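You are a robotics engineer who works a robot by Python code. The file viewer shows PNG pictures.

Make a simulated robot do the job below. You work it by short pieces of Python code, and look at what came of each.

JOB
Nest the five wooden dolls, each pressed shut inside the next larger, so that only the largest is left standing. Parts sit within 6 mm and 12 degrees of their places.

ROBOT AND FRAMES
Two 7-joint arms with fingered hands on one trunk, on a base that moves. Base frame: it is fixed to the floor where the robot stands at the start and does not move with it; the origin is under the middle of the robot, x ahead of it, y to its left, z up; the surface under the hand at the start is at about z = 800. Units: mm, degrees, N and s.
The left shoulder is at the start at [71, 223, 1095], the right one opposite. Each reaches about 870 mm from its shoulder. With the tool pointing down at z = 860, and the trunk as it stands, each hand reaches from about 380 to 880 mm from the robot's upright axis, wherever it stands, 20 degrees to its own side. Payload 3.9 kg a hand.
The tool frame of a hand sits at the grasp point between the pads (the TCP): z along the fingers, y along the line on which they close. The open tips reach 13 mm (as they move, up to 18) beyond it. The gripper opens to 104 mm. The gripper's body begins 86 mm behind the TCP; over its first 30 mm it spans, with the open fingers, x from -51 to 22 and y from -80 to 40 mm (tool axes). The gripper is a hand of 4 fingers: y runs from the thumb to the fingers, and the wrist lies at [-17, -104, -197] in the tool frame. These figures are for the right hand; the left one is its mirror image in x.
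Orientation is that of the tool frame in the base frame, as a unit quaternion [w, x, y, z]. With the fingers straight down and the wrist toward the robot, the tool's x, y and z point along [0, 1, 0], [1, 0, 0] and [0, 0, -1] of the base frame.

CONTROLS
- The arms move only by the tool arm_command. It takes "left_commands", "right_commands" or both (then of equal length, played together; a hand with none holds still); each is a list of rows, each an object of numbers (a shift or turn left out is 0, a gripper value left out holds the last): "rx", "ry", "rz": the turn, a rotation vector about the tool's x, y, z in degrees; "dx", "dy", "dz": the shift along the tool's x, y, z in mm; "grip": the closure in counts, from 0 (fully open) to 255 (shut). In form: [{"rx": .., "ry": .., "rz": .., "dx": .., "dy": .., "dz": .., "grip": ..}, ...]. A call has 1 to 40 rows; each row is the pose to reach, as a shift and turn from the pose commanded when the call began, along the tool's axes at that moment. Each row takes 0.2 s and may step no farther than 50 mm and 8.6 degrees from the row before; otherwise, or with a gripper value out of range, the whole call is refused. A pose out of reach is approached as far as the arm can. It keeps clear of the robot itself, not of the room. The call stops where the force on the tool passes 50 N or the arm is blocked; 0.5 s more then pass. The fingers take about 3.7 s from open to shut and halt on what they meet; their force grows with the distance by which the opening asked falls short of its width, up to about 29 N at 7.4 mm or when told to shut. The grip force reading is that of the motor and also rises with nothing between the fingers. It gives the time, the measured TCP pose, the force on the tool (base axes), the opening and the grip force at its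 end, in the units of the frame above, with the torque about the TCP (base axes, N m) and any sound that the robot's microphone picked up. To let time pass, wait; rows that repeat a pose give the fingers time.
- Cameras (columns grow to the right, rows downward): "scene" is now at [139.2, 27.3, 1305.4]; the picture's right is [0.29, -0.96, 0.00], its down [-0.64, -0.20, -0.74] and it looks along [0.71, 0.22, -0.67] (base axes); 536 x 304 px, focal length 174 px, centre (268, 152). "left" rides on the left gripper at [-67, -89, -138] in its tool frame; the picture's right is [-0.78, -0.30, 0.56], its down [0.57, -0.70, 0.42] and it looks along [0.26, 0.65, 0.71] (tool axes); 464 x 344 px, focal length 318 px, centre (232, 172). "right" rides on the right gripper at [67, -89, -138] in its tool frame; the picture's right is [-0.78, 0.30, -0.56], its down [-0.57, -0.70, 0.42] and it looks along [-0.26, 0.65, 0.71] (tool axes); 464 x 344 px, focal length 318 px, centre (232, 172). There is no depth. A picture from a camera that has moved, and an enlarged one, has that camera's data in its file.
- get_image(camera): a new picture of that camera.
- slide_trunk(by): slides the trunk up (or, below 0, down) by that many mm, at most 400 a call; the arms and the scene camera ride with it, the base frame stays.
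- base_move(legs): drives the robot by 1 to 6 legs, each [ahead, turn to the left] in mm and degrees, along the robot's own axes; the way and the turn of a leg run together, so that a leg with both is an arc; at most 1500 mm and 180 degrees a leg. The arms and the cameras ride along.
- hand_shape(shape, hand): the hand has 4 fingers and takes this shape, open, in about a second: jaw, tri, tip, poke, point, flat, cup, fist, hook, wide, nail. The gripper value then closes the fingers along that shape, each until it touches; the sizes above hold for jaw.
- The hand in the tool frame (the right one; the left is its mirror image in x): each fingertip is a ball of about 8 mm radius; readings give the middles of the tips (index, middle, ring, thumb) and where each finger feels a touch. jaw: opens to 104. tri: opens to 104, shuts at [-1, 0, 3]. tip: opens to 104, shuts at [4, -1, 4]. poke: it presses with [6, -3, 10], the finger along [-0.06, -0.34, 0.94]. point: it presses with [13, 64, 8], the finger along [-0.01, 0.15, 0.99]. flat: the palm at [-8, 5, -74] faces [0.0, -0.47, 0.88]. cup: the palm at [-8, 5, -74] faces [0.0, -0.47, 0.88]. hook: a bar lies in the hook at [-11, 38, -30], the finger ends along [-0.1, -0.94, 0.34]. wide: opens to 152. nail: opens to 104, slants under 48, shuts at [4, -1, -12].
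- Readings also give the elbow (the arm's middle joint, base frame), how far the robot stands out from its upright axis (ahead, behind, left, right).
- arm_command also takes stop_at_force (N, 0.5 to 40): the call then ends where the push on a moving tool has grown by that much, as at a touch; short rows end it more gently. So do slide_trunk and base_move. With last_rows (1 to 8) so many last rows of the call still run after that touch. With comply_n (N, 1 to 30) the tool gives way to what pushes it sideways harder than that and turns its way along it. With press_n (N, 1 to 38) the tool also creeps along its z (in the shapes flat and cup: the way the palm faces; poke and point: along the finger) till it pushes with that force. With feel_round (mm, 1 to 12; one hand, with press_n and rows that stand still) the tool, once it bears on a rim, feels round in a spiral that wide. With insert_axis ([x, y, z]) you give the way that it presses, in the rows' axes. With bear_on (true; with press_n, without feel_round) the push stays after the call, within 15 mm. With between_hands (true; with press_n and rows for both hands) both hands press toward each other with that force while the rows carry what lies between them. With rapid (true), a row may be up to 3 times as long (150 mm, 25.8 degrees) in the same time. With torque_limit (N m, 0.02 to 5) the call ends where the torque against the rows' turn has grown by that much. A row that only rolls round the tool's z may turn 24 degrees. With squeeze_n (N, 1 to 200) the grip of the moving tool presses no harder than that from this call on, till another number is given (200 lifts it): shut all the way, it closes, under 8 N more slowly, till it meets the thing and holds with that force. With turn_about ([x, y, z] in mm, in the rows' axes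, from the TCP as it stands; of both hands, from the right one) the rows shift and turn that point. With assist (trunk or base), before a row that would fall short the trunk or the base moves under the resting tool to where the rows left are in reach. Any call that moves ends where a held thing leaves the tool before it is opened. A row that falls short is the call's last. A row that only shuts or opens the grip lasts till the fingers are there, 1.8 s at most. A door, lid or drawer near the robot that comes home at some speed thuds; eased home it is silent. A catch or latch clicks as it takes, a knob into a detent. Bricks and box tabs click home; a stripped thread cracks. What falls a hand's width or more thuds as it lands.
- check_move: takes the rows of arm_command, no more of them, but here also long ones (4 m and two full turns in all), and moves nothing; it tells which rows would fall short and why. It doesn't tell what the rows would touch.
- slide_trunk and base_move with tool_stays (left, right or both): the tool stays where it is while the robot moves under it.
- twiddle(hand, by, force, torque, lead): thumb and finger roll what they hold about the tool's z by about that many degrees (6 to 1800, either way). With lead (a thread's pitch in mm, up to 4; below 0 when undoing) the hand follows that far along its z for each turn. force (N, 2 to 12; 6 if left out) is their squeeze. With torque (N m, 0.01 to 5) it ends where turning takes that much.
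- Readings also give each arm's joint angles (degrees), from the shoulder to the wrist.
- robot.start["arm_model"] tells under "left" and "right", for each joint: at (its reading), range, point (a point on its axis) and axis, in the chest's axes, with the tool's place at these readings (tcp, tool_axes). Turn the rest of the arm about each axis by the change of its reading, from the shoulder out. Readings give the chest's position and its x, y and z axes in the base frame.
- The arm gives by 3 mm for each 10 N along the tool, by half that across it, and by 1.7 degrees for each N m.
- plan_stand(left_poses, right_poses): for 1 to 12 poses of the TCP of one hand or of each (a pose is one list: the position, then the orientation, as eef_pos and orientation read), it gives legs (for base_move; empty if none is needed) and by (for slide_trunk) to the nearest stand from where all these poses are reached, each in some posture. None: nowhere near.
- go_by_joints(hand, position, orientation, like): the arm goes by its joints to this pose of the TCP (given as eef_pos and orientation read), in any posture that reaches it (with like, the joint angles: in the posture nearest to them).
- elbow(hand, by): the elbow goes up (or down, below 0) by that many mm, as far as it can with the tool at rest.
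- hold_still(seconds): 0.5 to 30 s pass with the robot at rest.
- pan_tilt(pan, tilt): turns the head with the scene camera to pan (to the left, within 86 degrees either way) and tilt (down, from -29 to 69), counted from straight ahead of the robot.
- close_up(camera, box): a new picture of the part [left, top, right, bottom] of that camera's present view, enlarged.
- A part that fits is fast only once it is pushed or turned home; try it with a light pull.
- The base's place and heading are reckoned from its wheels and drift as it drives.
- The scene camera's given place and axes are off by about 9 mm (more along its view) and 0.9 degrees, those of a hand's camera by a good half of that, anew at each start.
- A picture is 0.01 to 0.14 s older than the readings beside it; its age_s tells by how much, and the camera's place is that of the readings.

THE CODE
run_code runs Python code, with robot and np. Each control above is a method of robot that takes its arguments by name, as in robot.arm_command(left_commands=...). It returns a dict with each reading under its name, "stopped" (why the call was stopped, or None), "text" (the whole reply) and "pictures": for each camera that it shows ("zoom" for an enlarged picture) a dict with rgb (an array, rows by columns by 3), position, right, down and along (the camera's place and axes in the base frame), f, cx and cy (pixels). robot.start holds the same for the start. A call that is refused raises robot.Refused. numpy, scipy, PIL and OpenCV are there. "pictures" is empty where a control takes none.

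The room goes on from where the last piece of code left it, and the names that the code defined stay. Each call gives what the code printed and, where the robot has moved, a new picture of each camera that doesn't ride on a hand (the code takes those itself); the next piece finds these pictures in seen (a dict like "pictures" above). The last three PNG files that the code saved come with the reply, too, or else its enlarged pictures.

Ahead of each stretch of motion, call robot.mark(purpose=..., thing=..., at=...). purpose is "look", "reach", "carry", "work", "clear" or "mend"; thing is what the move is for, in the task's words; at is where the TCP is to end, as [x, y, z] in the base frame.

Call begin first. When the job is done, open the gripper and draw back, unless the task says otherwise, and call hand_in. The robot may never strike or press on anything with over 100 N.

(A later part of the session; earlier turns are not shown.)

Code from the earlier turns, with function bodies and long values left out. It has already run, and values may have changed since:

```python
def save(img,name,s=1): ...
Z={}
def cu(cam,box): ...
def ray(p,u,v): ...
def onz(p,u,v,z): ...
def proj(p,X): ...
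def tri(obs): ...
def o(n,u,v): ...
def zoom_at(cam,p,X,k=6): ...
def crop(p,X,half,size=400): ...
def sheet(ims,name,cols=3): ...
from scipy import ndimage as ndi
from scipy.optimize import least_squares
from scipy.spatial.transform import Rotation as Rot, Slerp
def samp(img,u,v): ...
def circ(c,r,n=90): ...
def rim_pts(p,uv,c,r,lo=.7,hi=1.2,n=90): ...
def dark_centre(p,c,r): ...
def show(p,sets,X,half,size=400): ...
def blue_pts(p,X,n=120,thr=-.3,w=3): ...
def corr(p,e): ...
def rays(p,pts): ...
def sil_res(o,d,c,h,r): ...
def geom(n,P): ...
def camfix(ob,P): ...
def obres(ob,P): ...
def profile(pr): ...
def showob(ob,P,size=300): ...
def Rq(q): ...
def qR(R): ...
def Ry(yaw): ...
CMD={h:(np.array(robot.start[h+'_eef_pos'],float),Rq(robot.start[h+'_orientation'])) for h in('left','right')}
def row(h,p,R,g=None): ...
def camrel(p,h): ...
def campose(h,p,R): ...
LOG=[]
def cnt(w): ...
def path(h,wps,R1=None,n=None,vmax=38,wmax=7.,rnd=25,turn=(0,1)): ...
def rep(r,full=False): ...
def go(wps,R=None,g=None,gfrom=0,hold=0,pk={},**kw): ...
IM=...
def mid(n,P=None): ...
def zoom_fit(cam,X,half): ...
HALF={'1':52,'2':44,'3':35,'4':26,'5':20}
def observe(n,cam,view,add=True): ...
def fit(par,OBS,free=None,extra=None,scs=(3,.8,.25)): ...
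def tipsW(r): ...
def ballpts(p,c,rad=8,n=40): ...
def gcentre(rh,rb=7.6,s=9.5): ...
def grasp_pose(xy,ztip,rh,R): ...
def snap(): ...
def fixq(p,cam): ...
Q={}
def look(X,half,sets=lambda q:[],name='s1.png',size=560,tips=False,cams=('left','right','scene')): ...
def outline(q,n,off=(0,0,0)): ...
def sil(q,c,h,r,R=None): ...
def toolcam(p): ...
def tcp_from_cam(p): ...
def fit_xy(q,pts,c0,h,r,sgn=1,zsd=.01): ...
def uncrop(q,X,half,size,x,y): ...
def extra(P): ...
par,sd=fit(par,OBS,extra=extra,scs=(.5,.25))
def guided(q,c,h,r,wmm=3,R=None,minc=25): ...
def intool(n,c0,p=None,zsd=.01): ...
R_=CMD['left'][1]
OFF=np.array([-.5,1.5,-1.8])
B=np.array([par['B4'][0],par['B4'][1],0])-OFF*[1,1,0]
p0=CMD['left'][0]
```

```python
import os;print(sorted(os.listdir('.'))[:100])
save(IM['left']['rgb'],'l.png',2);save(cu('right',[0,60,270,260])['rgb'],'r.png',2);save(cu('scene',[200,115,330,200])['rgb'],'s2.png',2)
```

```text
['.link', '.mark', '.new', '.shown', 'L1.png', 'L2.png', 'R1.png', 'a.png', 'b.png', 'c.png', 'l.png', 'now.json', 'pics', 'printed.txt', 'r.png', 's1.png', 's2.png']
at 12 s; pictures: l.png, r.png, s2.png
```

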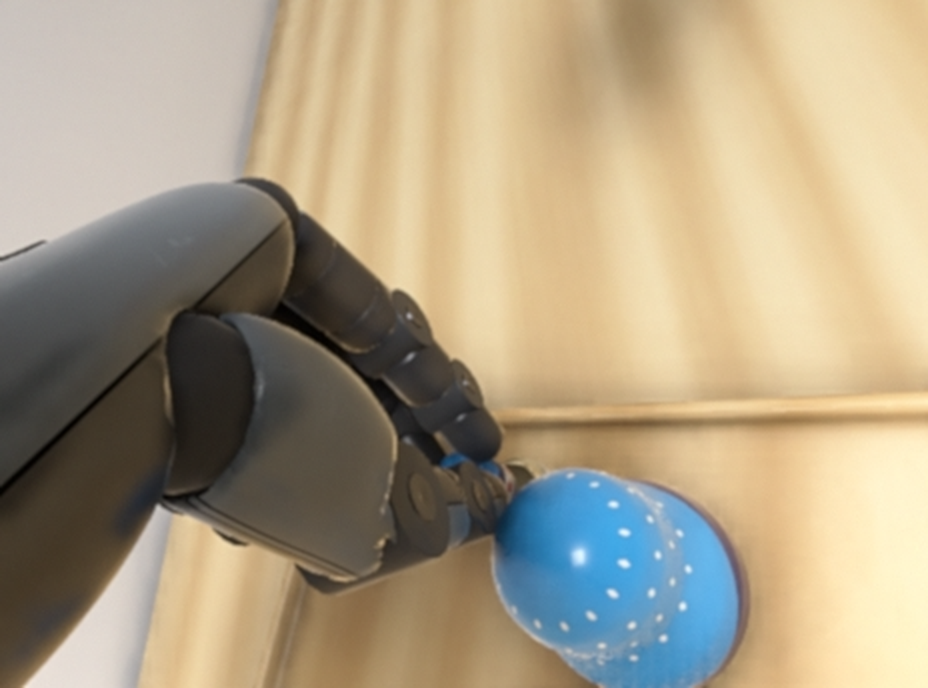

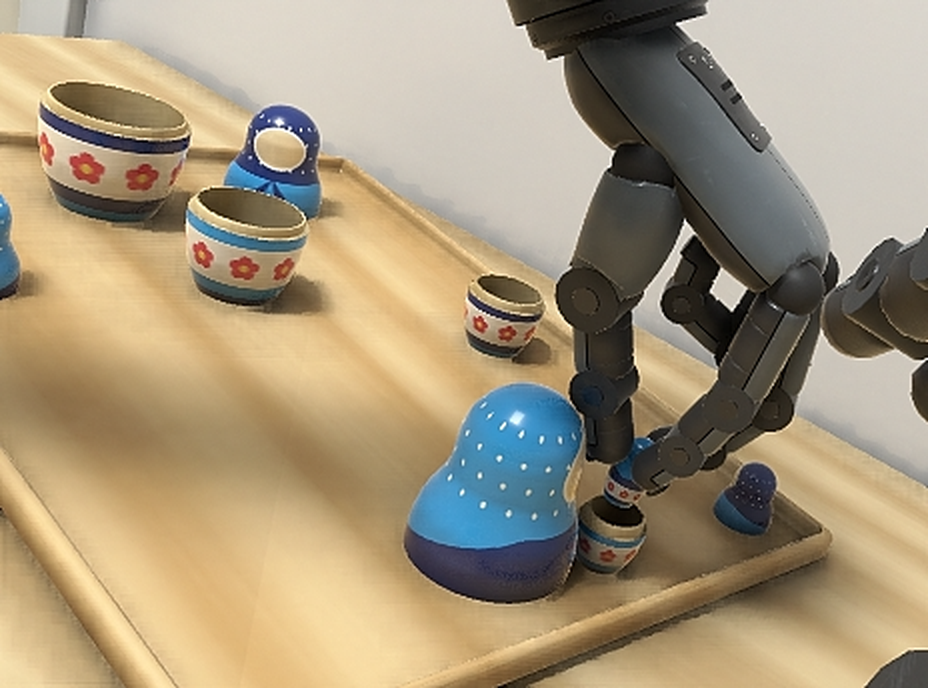

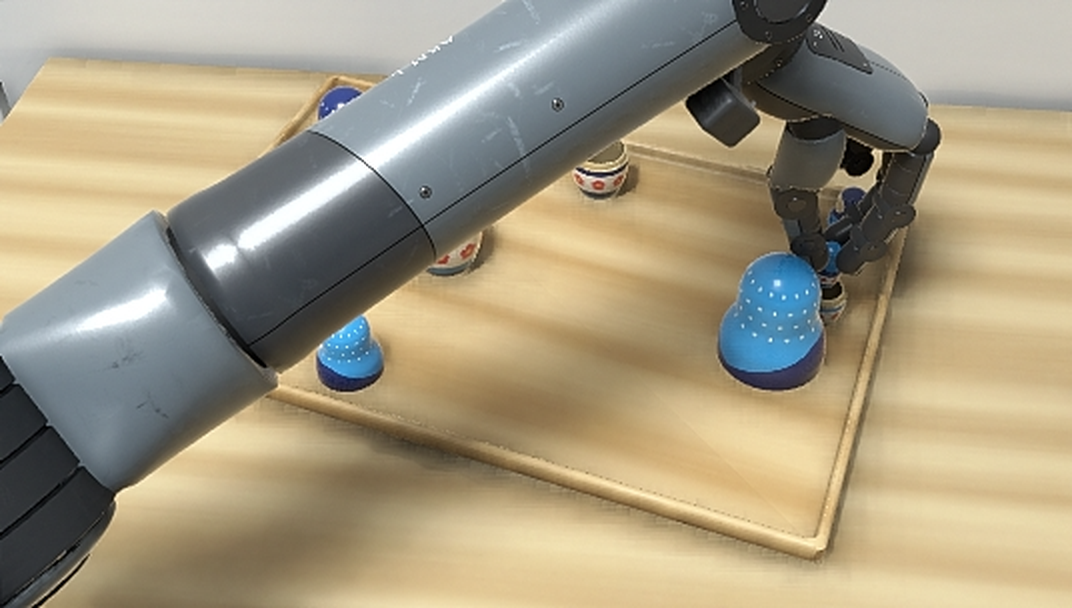

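```python
print(sorted(os.listdir('pics')))
def guided(q,c,h,r,wmm=3,R=None,minc=25):
    im=ndi.gaussian_filter(q['rgb'].astype(float),(.7,.7,0));b=im[...,2]-im[...,0];lr=np.log((im[...,2]+5)/(im[...,0]+5));H,W=b.shape
    lc=np.clip(lr,-.6,.35)
    S=sil(q,c,h,r,R);S=np.vstack([S,(S+np.roll(S,-1,0))/2]).reshape(2,-1,2).transpose(1,0,2).reshape(-1,2)
    t=np.roll(S,-2,0)-np.roll(S,2,0);nn=np.stack([-t[:,1],t[:,0]],1);nn/=np.linalg.norm(nn,axis=1)[:,None]+1e-9
    if ((S-S.mean(0))*nn).sum()<0: nn=-nn
    k=q['f']/((c-q['position'])@q['along']);s=np.linspace(-wmm*k,wmm*k,121);out=[];dd=max(2.5,.5*k)
    for a,n_ in zip(S,nn):
        u=a[0]+s*n_[0];v=a[1]+s*n_[1]
        if u.min()<1 or v.min()<1 or u.max()>W-1 or v.max()>H-1: continue
        g=samp(lc,u-n_[0],v-n_[1])-samp(lc,u+n_[0],v+n_[1])
        i_=samp(lr,u-dd*n_[0],v-dd*n_[1]);o_=samp(lr,u+dd*n_[0],v+dd*n_[1])
        ok=(i_>.05)&(o_<.08)&(i_-o_>.3)
        if ok.any():
            i=np.where(ok,g,-1e9).argmax()
            if 0<i<120: out.append([u[i],v[i]])
    return np.array(out).reshape(-1,2)
def locate(n,c0,cams=('left','right','scene'),zsd=.01,tsd=.001,ws=(6,2.5,1.2),name='s2.png',qs=None):
    _,h,r=geom(n,par);x=np.r_[np.array(c0,float),0,0];qs=qs or Q
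    TR=lambda x:Rot.from_rotvec(np.radians([-x[4],x[3],0]))
    for w in ws:
        PT={c:guided(qs[c],x[:3],h,r,w,TR(x)) for c in cams}
        def res(x,c):
            o_,d=rays(qs[c],PT[c]);Ri=TR(x).inv();return sil_res(Ri.apply(o_-x[:3]),Ri.apply(d),np.zeros(3),h,r)
        def f(x,sc):
            R=[[(x[2]-c0[2])/zsd,x[3]/tsd,x[4]/tsd]]
            for c in cams:
                if len(PT[c]): e=res(x,c)/sc;R.append(np.sign(e)*np.sqrt(np.log1p(e*e))*sc/(.9 if c=='scene' else .5))
            return np.concatenate(R)
        for sc in(w/2,w/5): x=least_squares(f,x,args=(sc,)).x
    sheet([show(qs[c],[PT[c],sil(qs[c],x[:3],h,r,TR(x))],x[:3]+[0,0,h.max()*.3],HALF[n[1]]*1.1,500) for c in cams],name)
    print(n,'base centre',x[:3],'lean x,y',x[3:],{c:(len(PT[c]),round(float(np.median(np.abs(res(x,c)))),2)) for c in cams if len(PT[c])})
    return x
X=onz(corr(IM['scene'],par['scene']),298,161,812);print(X)
look([X[0],X[1],838],52)
T1x=locate('T1',[X[0],X[1],par['z0'][0]],ws=(12,6,2.5,1.2))
print(onz(corr(IM['scene'],par['scene']),289.7,160.5,812),onz(corr(IM['scene'],par['scene']),275.7,151.3,812))
```

```text
['000_left.json', '000_left.png', '000_right.json', '000_right.png', '000_scene.json', '000_scene.png', '001_scene.json', '001_scene.png', '002_zoom.json', '002_zoom.png', '003_zoom.json', '003_zoom.png', '004_zoom.json', '004_zoom.png', '005_zoom.json', '005_zoom.png', '006_left.json', '006_left.png', '007_right.json', '007_right.png', '008_zoom.json', '008_zoom.png', '009_zoom.json', '009_zoom.png', '010_zoom.json', '010_zoom.png', '011_zoom.json', '011_zoom.png', '012_zoom.json', '012_zoom.png', '013_zoom.json', '013_zoom.png', '014_zoom.json', '014_zoom.png', '015_zoom.json', '015_zoom.png', '016_zoom.json', '016_zoom.png', '017_zoom.json', '017_zoom.png',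 '018_zoom.json', '018_zoom.png', '019_zoom.json', '019_zoom.png', '020_zoom.json', '020_zoom.png', '021_zoom.json', '021_zoom.png', '022_zoom.json', '022_zoom.png', '023_zoom.json', '023_zoom.png', '024_zoom.json', '024_zoom.png', '025_zoom.json', '025_zoom.png', '026_zoom.json', '026_zoom.png', '027_zoom.json', '027_zoom.png', '028_zoom.json', '028_zoom.png', '029_zoom.json', '029_zoom.png', '067_zoom.json', '067_zoom.png', '068_zoom.json', '068_zoom.png', '069_scene.json', '069_scene.png', '072_left.json', '072_left.png', '073_zoom.json', '073_zoom.png', '074_scene.json', '074_scene.png', '120_scene.json', '120_scene.png', '193_scene.json', '193_scene.png', '196_left.json', '196_left.png', '197_right.json', '197_right.png', '198_scene.json', '198_scene.png', '199_scene.json', '199_scene.png', '200_zoom.json', '200_zoom.png', '201_zoom.json', '201_zoom.png', '202_zoom.json', '202_zoom.png', '203_zoom.json', '203_zoom.png', '204_zoom.json', '204_zoom.png', '205_zoom.json', '205_zoom.png', '206_zoom.json', '206_zoom.png', '207_zoom.json', '207_zoom.png', '208_zoom.json', '208_zoom.png', '209_zoom.json', '209_zoom.png', '212_left.json', '212_left.png', '213_right.json', '213_right.png', '214_scene.json', '214_scene.png', '215_zoom.json', '215_zoom.png', '216_zoom.json', '216_zoom.png', '217_zoom.json', '217_zoom.png', '218_scene.json', '218_scene.png', '221_left.json', '221_left.png', '222_right.json', '222_right.png', '223_scene.json', '223_scene.png', '224_zoom.json', '224_zoom.png', '225_zoom.json', '225_zoom.png', '226_zoom.json', '226_zoom.png', '227_scene.json', '227_scene.png', '230_left.json', '230_left.png', '231_right.json', '231_right.png', '232_scene.json', '232_scene.png', '233_zoom.json', '233_zoom.png', '234_zoom.json', '234_zoom.png', '235_zoom.json', '235_zoom.png',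 '236_scene.json', '236_scene.png', '239_left.json', '239_left.png', '240_right.json', '240_right.png', '241_scene.json', '241_scene.png', '242_zoom.json', '242_zoom.png', '243_zoom.json', '243_zoom.png', '244_zoom.json', '244_zoom.png', '245_scene.json', '245_scene.png', '246_zoom.json', '246_zoom.png', '247_zoom.json', '247_zoom.png']
[637.69  58.01 812.  ]
T1 base centre [627.12  56.99 805.26] lean x,y [ 0. -0.] {'left': (64, 0.26), 'right': (70, 0.18), 'scene': (85, 0.32)}
[630.99  89.78 812.  ] [667.12 156.63 812.  ]
at 12 s; pictures: s1.png, s2.png
```

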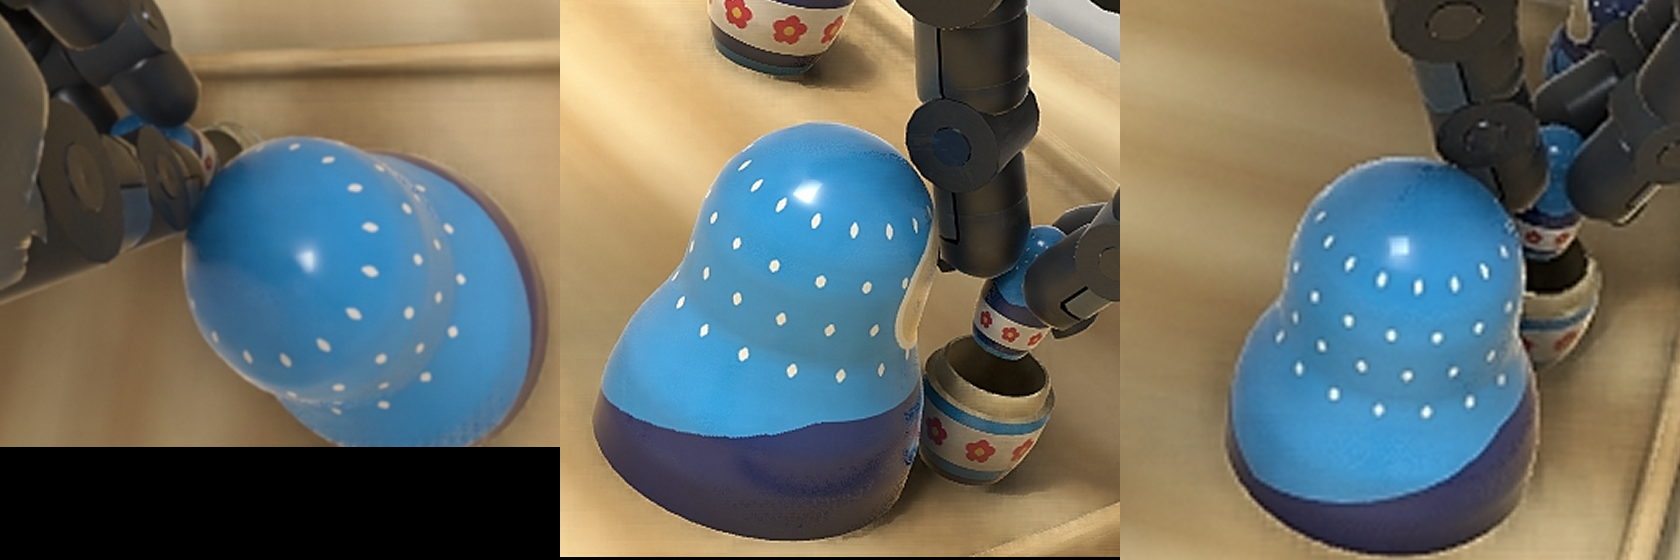

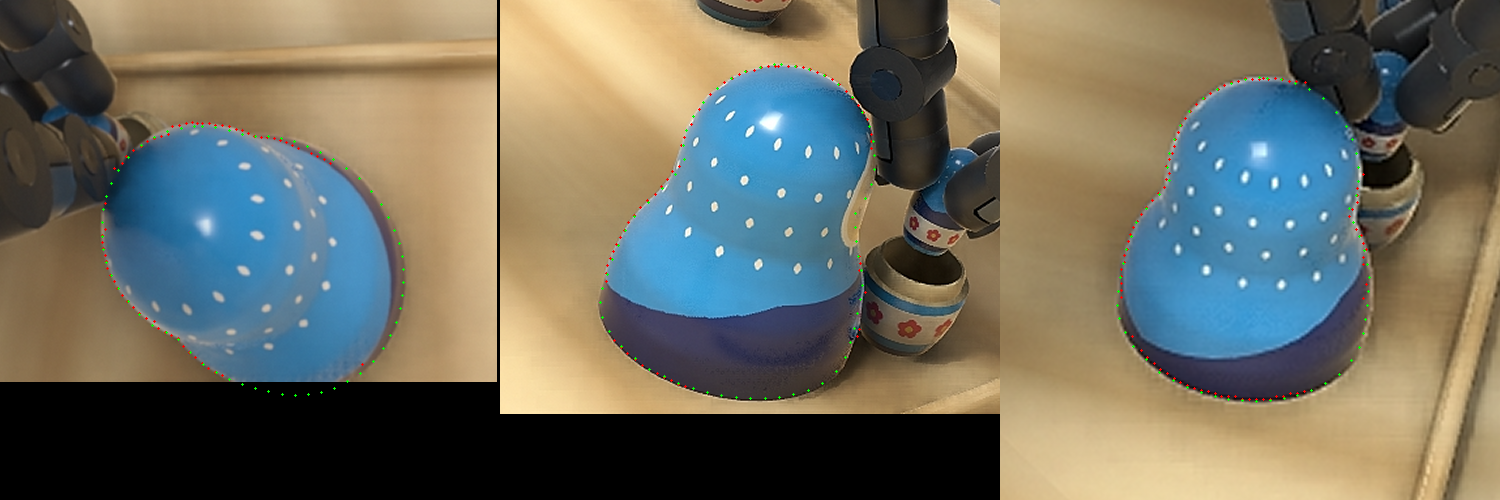

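```python
par['T1']=np.r_[T1x[:2],par['T1'][2:]]
look(mid('B4')+[0,0,24],27,lambda q:[outline(q,'B4')])
x=locate('D5',[663,35,842.5],zsd=2,tsd=10,ws=(3,1.5,1))
print(par['B4'],par['z0'])
```

```text
D5 base centre [664.59  34.98 841.16] lean x,y [-2.77  0.11] {'left': (28, 0.17), 'right': (64, 0.17), 'scene': (38, 0.52)}
[662.27  34.79  22.01   9.69] [805.26]
at 12 s; pictures: s1.png, s2.png
```

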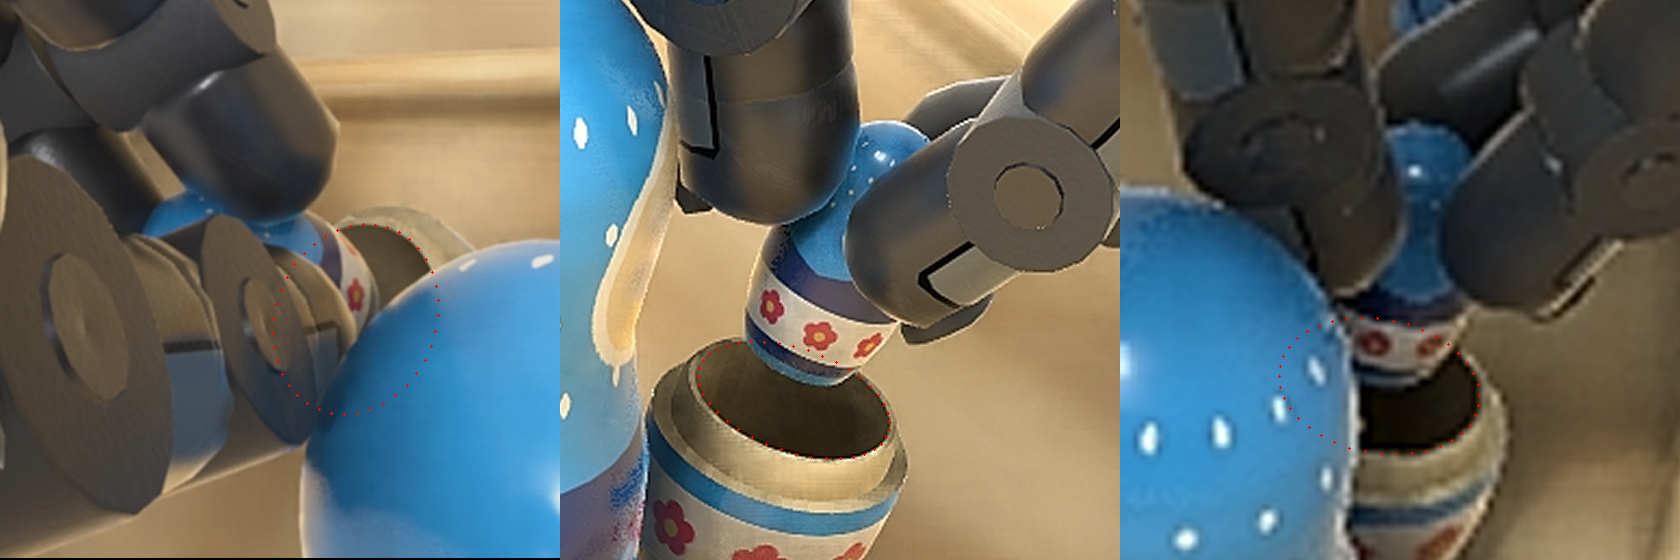

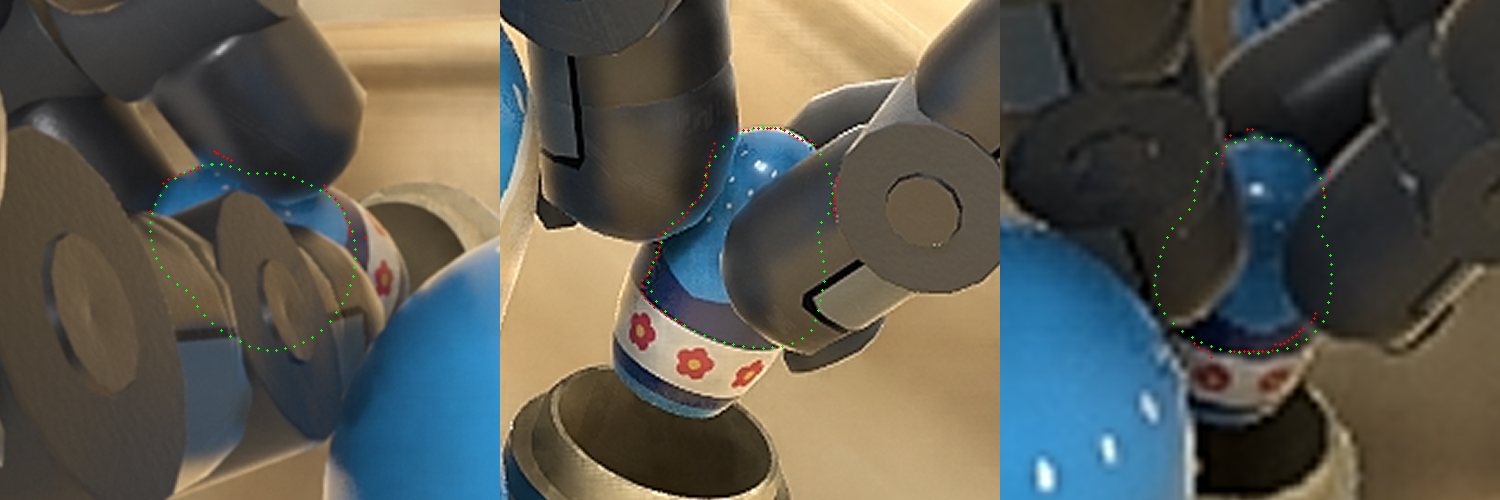

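```python
def full5():
    c,h,r=geom('D5',par);hb=par['D5'][4];t=np.linspace(0,1,14)[:-1]
    return np.r_[t*hb,h+hb],np.r_[r[0]*(.67+.33*(1-(1-t)**1.6)),r]
def manual(PT,X,half,size,h,r,c0,zsd=2,tsd=10,name='s2.png'):
    PT={c:np.array([uncrop(Q[c],X,half,size,x%size,y) for x,y in v]) for c,v in PT.items()}
    TR=lambda x:Rot.from_rotvec(np.radians([-x[4],x[3],0]))
    def f(x):
        R=[[(x[2]-c0[2])/zsd,x[3]/tsd,x[4]/tsd]];Ri=TR(x).inv()
        for c in PT:
            o_,d=rays(Q[c],PT[c]);R.append(sil_res(Ri.apply(o_-x[:3]),Ri.apply(d),np.zeros(3),h,r)/dict(left=.8,right=.3,scene=.8)[c])
        return np.concatenate(R)
    s=least_squares(f,np.r_[np.array(c0,float),0,0],loss='soft_l1');x=s.x;print(x,s.fun)
    sheet([show(Q[c],[PT[c],sil(Q[c],x[:3],h,r,TR(x))],X,half,size) for c in PT],name);return x
h5,r5=full5()
x=manual(dict(left=[(146,225),(160,207),(335,222),(360,247),(375,275),(381,305)],
 right=[(747,300),(752,270),(762,245),(745,322),(750,347),(765,367),(795,383),(820,387),(842,384),(865,367),(885,347),(897,327),(870,122),(890,121),(910,127),(925,140)],
 scene=[(1415,122),(1395,127),(1445,130),(1470,310),(1462,340),(1445,368),(1400,388),(1370,384)]),mid('B4')+[0,0,24],27,560,h5,r5,[663,35,833])
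```

```text
[660.42  35.08 832.2    8.84   0.45] [-0.4   0.88  0.04  0.44  0.32  0.09 -0.01 -0.52 -0.45  0.69  0.75  0.27  0.74 -0.67  0.19  0.22 -0.52 -0.14  0.65  0.92  0.01 -0.08 -0.04  0.07 -0.24  0.46
  0.23  0.44 -0.09  0.54  0.69 -0.32 -0.49]
at 12 s; pictures: s2.png
```

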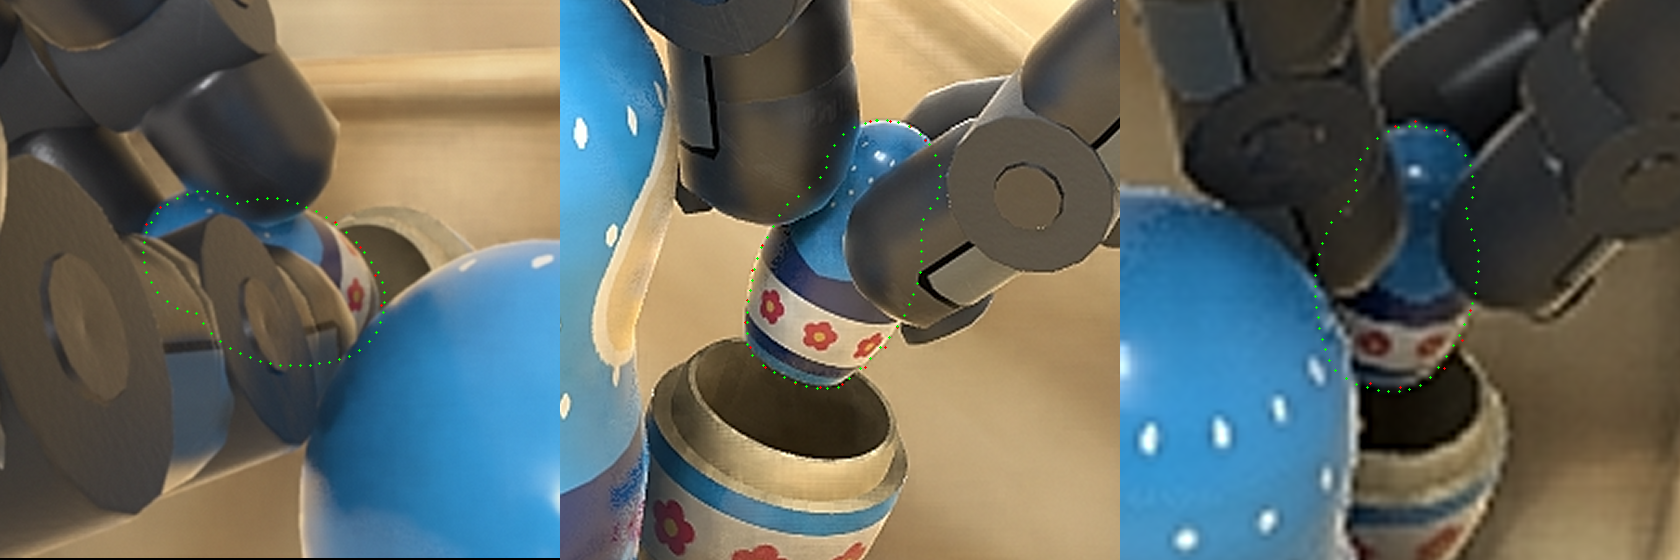

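```python
def actual(): return (np.array(LOG[-1]['left_eef_pos'])+tcp_from_cam(IM['left']))/2
A=actual();Rc=CMD['left'][1];print(A-CMD['left'][0])
belly_t=Rc.inv().apply(np.array([661.9,35.15,842])-A)
Rn=Rot.from_euler('z',-44,degrees=True)*Rot.from_euler('y',-6.5,degrees=True)*Rc
tgt=np.array([par['B4'][0],par['B4'][1],838])-Rn.apply(belly_t)-np.array([-.6,1.4,-1.7])
print(belly_t,tgt)
r=go([tgt],Rn)
XV=mid('B4')+[0,0,20]
look(XV,27,lambda q:[outline(q,'B4'),sil(q,np.array([par['B4'][0],par['B4'][1],828.2]),h5,r5),outline(q,'T1')])
print(actual()-CMD['left'][0])
```

```text
[-0.75  1.07 -1.6 ]
[ 0.3  -0.74 13.4 ] [661.31  33.8  853.03]
t: 13.9; left_eef_pos: [660.5, 35.5, 850.8]; left_orientation: [0.032, 0.991, -0.121, 0.046]; left_contact_force: [-0.4, -0.4, -0.6]; left_ft_torque: [0.04, -0.02, -0.03]; left_width: 1.8; left_finger_force: 4.9; left_fingertips: [[-7.0, 7.1, 4.6], [11.4, 8.0, 4.2], [29.5, -4.5, -62.7], [0.2, -10.5, 2.8]]; left_touch: [[-2.8, 3.8, 5.0], [5.7, 5.0, 6.5], -, [0.0, -3.5, 3.7]]; left_joint angles: [62.5, 23.0, -31.5, 60.7, 85.7, -87.1, -69.7]; left joints allow a turn about the tool's z of: [20.0, -140.0]; chest position: [0.5, 0.8, 1093.6] | stopped: None
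[-1.54  1.17 -2.93]
at 14 s; pictures: scene, s1.png
```

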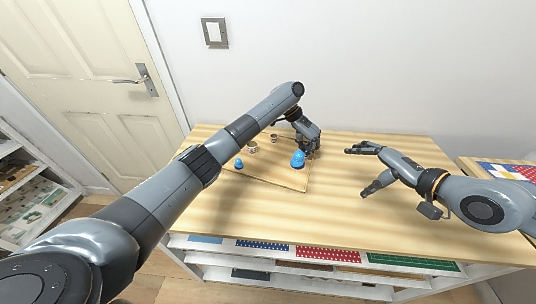

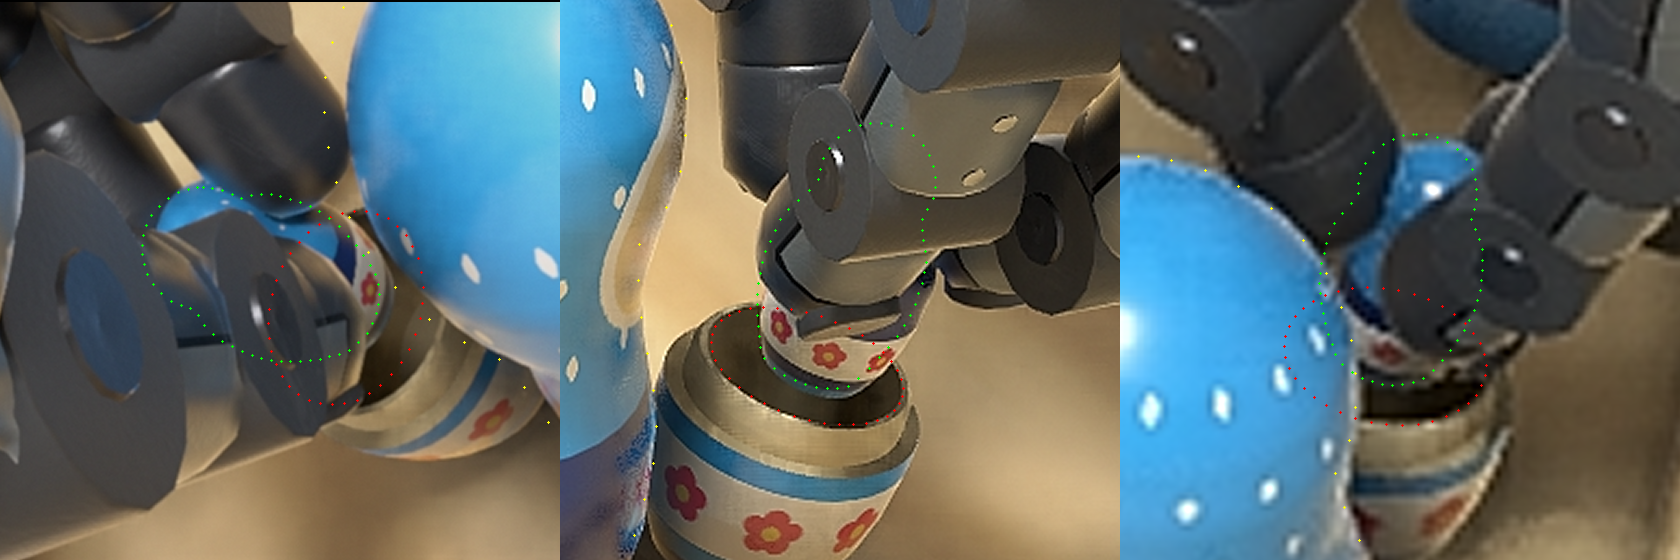

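```python
r=go([CMD['left'][0]+[0,.6,-9.3]],stop_at_force=2,pk=dict(vmax=3.5))
XV=mid('B4')+[0,0,14]
look(XV,27,lambda q:[outline(q,'B4'),outline(q,'T1')],tips=True)
print(actual()-CMD['left'][0])
```

```text
t: 15.1; left_eef_pos: [660.6, 34.3, 841.3]; left_orientation: [0.032, 0.991, -0.121, 0.046]; left_contact_force: [0.9, 0.2, -0.2]; left_ft_torque: [-0.04, -0.01, 0.02]; left_width: 1.8; left_finger_force: 5.4; left_fingertips: [[-7.0, 7.1, 4.6], [11.4, 8.0, 4.2], [29.5, -4.5, -62.7], [0.2, -10.5, 2.8]]; left_touch: [[-1.7, 4.2, 4.5], [6.0, 4.8, 6.1], -, [0.5, -4.4, 3.9]]; left_joint angles: [61.9, 22.7, -31.7, 60.2, 85.3, -86.4, -70.4]; left joints allow a turn about the tool's z of: [20.0, -140.0]; chest position: [0.5, 0.7, 1093.6] | stopped: None
[-0.79 -0.23 -2.48]
at 15 s; pictures: scene, s1.png
```

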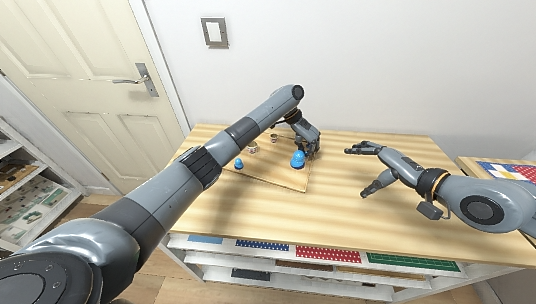

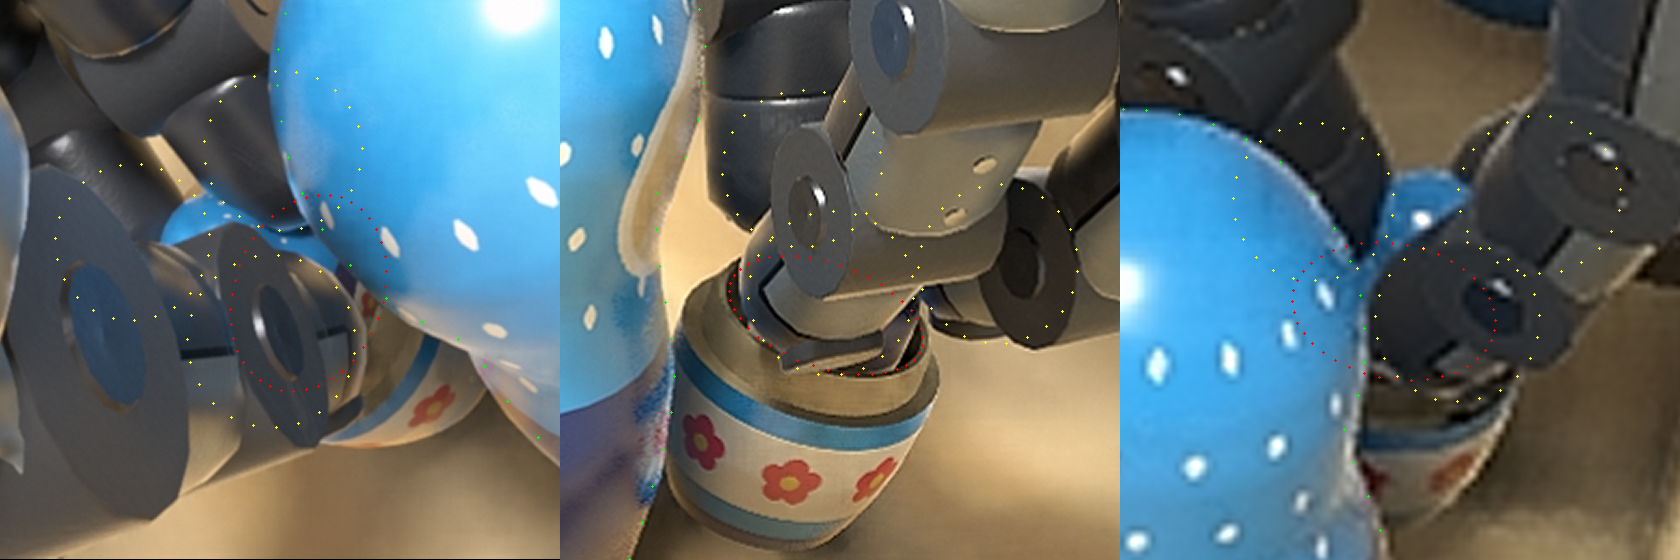

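```python
def grip(g,n=1,**kw):
    r=robot.arm_command(left_commands=[dict(grip=float(g))]*n,**kw);rep(r);return r
robot.mark(purpose='clear',thing='smallest doll',at=(CMD['left'][0]+[0,0,20]).tolist())
r=grip(cnt(17))
look(XV,27,lambda q:[outline(q,'B4'),outline(q,'T1'),sil(q,np.array([par['B4'][0],par['B4'][1],808]),h5,r5)])
```

```text
t: 16.5; left_eef_pos: [660.6, 34.1, 841.5]; left_orientation: [0.032, 0.991, -0.121, 0.046]; left_contact_force: [0.3, 0.3, -0.6]; left_mean force: [0.03, 0.17, 0.09]; left_ft_torque: [0.0, 0.02, -0.03]; left_width: 16.0; left_finger_force: 0.1; left_fingertips: [[-7.6, 16.0, 4.2], [11.0, 15.9, 4.2], [29.6, -7.0, -55.1], [0.0, -17.1, 3.2]]; left_joint angles: [61.9, 22.7, -31.7, 60.3, 85.3, -86.4, -70.4]; left joints allow a turn about the tool's z of: [20.0, -140.0]; chest position: [0.5, 0.7, 1093.6] | stopped: None
at 17 s; pictures: scene, s1.png
```

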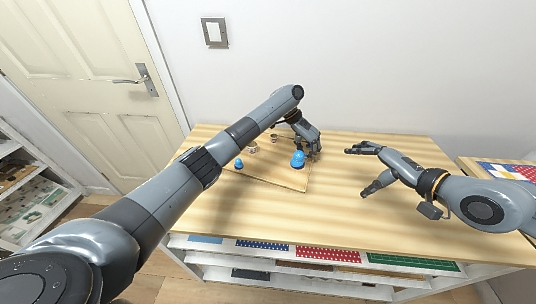

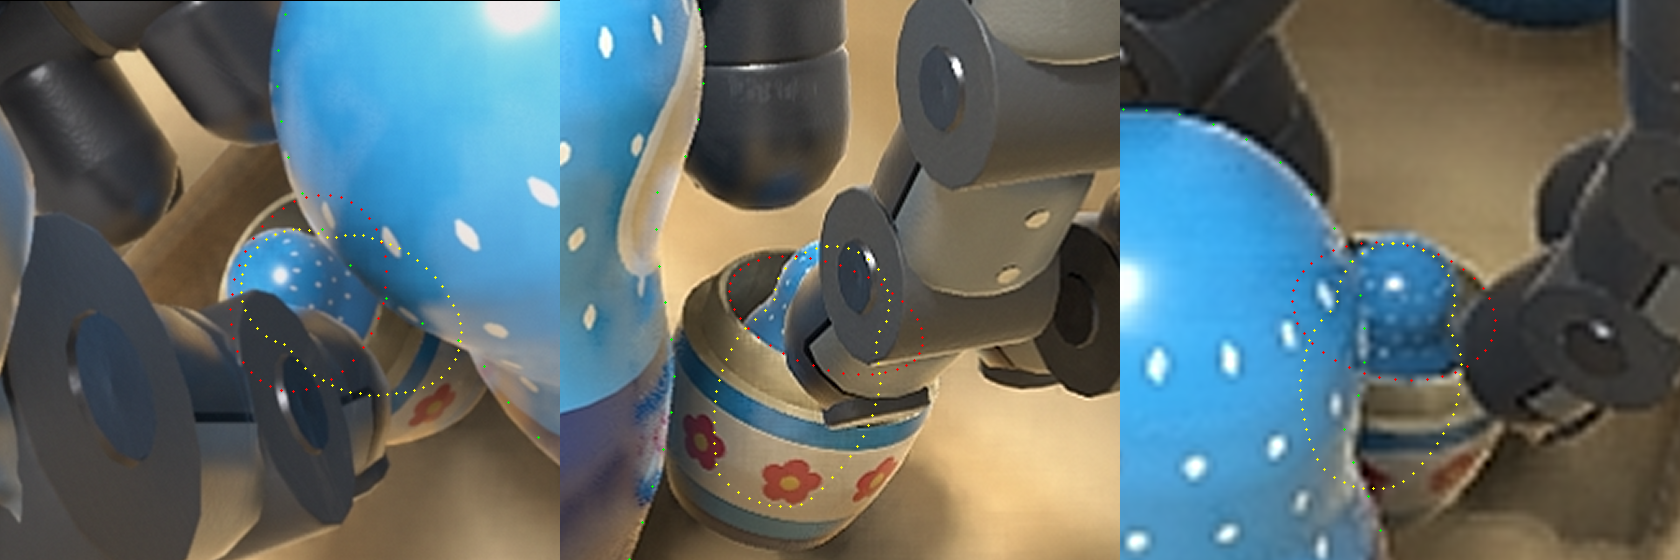

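```python
X=[760,10,815]
qa=camfix(dict(p=Z['Rc'],cam='right',view='right0'),par)
look(X,45,lambda q:[outline(q,'T4')],cams=('right',))
sheet([crop(qa,X,45,700),show(Q['right'],[outline(Q['right'],'T4')],X,45,700)],'s1.png')
for yaw in(-80,-75,-70,-65): print(yaw,robot.check_move(left_commands=[row('left',[746,29,860],Ry(yaw)),row('left',[746,29,827],Ry(yaw))])['text'][:120])
```

```text
-80 left hand would fall short: row 1, 2 (row 1: the arm is stretched; short by 25.0 mm and 7.0 degrees; no clear posture re
-75 left hand would fall short: row 1, 2 (row 1: the arm is stretched; short by 13.0 mm and 4.0 degrees; no clear posture re
-70 left hand would fall short: row 2 (row 2: the arm is stretched; short by 26.0 mm and 0.0 degrees; the last pose is in re
-65 every row is in reach
left fingertips at the last pose, as now bent (base frame): [[745.0, 12.0, 822.0], [762.0, 20.0, 8
at 17 s; pictures: scene, s1.png
```

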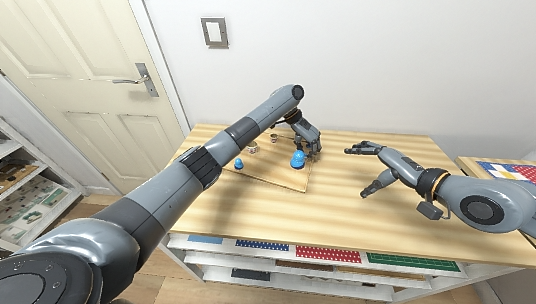

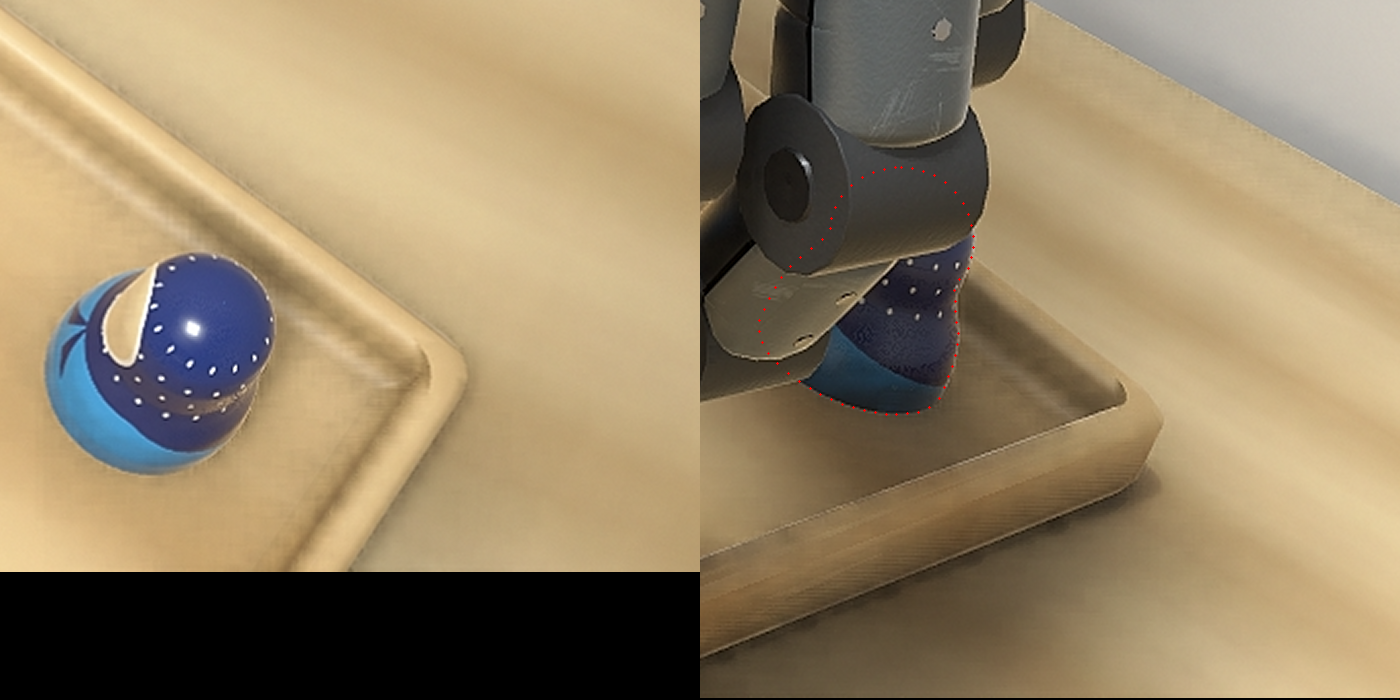

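```python
print('rim corner',tri([(qa,*uncrop(qa,X,45,700,445,366)),(Q['right'],*uncrop(Q['right'],X,45,700,440,402))]))
Z0=par['z0'][0];OFF=np.array([-.7,.7,-2.])
R_=Ry(-55);G=grasp_pose(par['T4'],Z0+18.2,9.3,R_)+[0,0,.6]-OFF;print(G)
robot.mark(purpose='reach',thing='top of the second smallest doll',at=(G+OFF).tolist())
p0=CMD['left'][0]
r=go([p0+[2,0,18],G+[0,0,34],G+[0,0,12]],R_,g=cnt(29),gfrom=2,pk=dict(vmax=22,turn=(.25,.9),rnd=18))
XV=mid('T4')+[0,0,10]
look(XV,36,lambda q:[outline(q,'T4')],tips=True)
A=actual();print(A-CMD['left'][0]);o_=intool('T4',[1,1,A[2]-Z0]);print(o_[:3]);o_[3].save('s2.png')
```

```text
rim corner (array([766.6 ,  -1.9 , 812.98]), [0.2, 0.2])
[745.51  28.73 829.06]
t: 19.6; left_eef_pos: [744.7, 28.9, 841.1]; left_orientation: [0.0, 0.954, 0.299, -0.001]; left_contact_force: [-0.5, -0.7, 0.5]; left_ft_torque: [0.03, 0.01, -0.03]; left_width: 27.2; left_finger_force: 0.0; left_fingertips: [[-9.2, 21.5, 3.3], [10.6, 22.0, 4.6], [30.1, -6.8, -54.7], [-0.1, -22.7, 3.2]]; left_joint angles: [67.1, 18.4, -37.3, 50.2, 66.8, -65.4, -25.4]; left joints allow a turn about the tool's z of: [10.0, -100.0]; chest position: [-0.4, -0.9, 1094.5] | stopped: None
[-0.74  0.23 -1.06]
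(array([ 1.58,  0.2 , 34.74]), 0.27, 83)
at 20 s; pictures: scene, s1.png, s2.png
```

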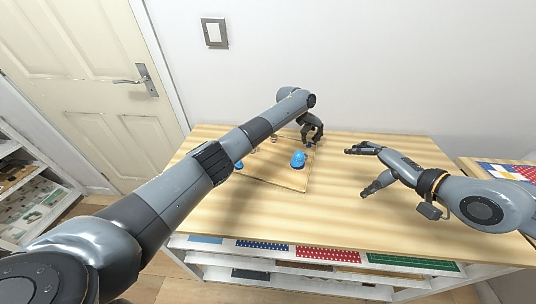

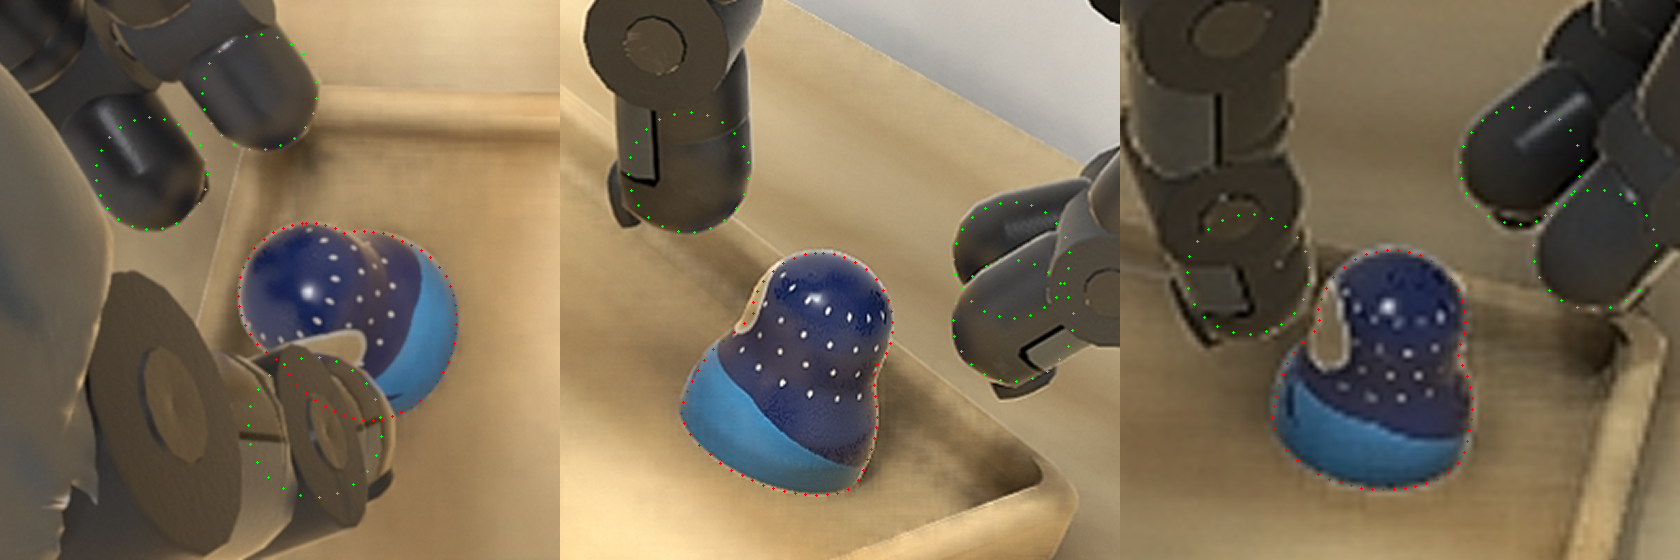

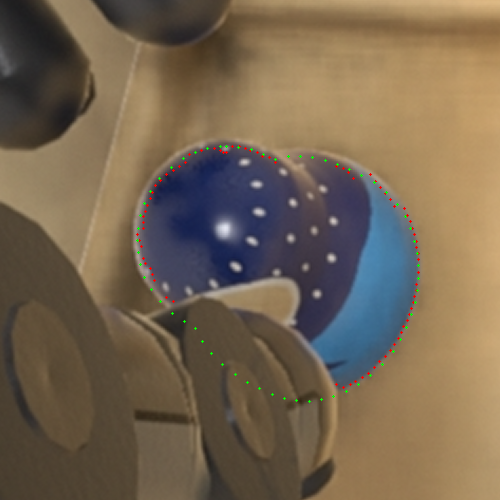

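```python
r=go([CMD['left'][0]+R_.apply([0,-.4,12.4])],g=cnt(23),pk=dict(vmax=6))
r=grip(255,2,squeeze_n=7)
look(XV,36,lambda q:[outline(q,'T4')],tips=True)
A=actual();print(A,A-CMD['left'][0]);x=locate('T4',geom('T4',par)[0],zsd=.5,tsd=10,ws=(3,1.5,1))
```

```text
t: 20.9; left_eef_pos: [745.1, 30.3, 829.2]; left_orientation: [0.0, 0.954, 0.299, -0.001]; left_contact_force: [-0.3, 0.4, -0.4]; left_ft_torque: [-0.03, 0.0, 0.02]; left_width: 20.0; left_finger_force: 0.1; left_fingertips: [[-7.8, 19.2, 3.4], [10.6, 18.1, 3.5], [30.1, -6.8, -54.7], [-0.4, -19.0, 3.3]]; left_joint angles: [66.4, 18.0, -37.4, 49.2, 66.8, -64.4, -26.4]; left joints allow a turn about the tool's z of: [10.0, -100.0]; chest position: [-0.4, -1.0, 1094.5] | stopped: None
t: 22.3; left_eef_pos: [745.2, 30.2, 828.9]; left_orientation: [0.0, 0.954, 0.298, -0.001]; left_contact_force: [-0.5, 0.6, -0.4]; left_mean force: [-0.02, 0.05, -0.02]; left_ft_torque: [0.0, -0.01, 0.0]; left_width: 10.3; left_finger_force: 7.3; left_fingertips: [[-7.9, 11.4, 3.8], [11.2, 12.6, 3.9], [29.8, -6.9, -60.4], [-0.3, -14.5, 2.8]]; left_touch: [[-4.9, 7.2, 3.1], [7.5, 7.0, 4.7], -, [-0.2, -7.6, 3.4]]; left_joint angles: [66.4, 18.0, -37.5, 49.1, 66.8, -64.3, -26.5]; left joints allow a turn about the tool's z of: [10.0, -100.0]; chest position: [-0.4, -0.9, 1094.5] | stopped: None
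[744.62  31.11 827.55] [-0.66  2.05 -1.11]
T4 base centre [744.3   32.49 805.85] lean x,y [ 5.2  -3.01] {'left': (43, 0.28), 'right': (66, 0.17), 'scene': (75, 0.32)}
at 22 s; pictures: scene, s1.png, s2.png
```

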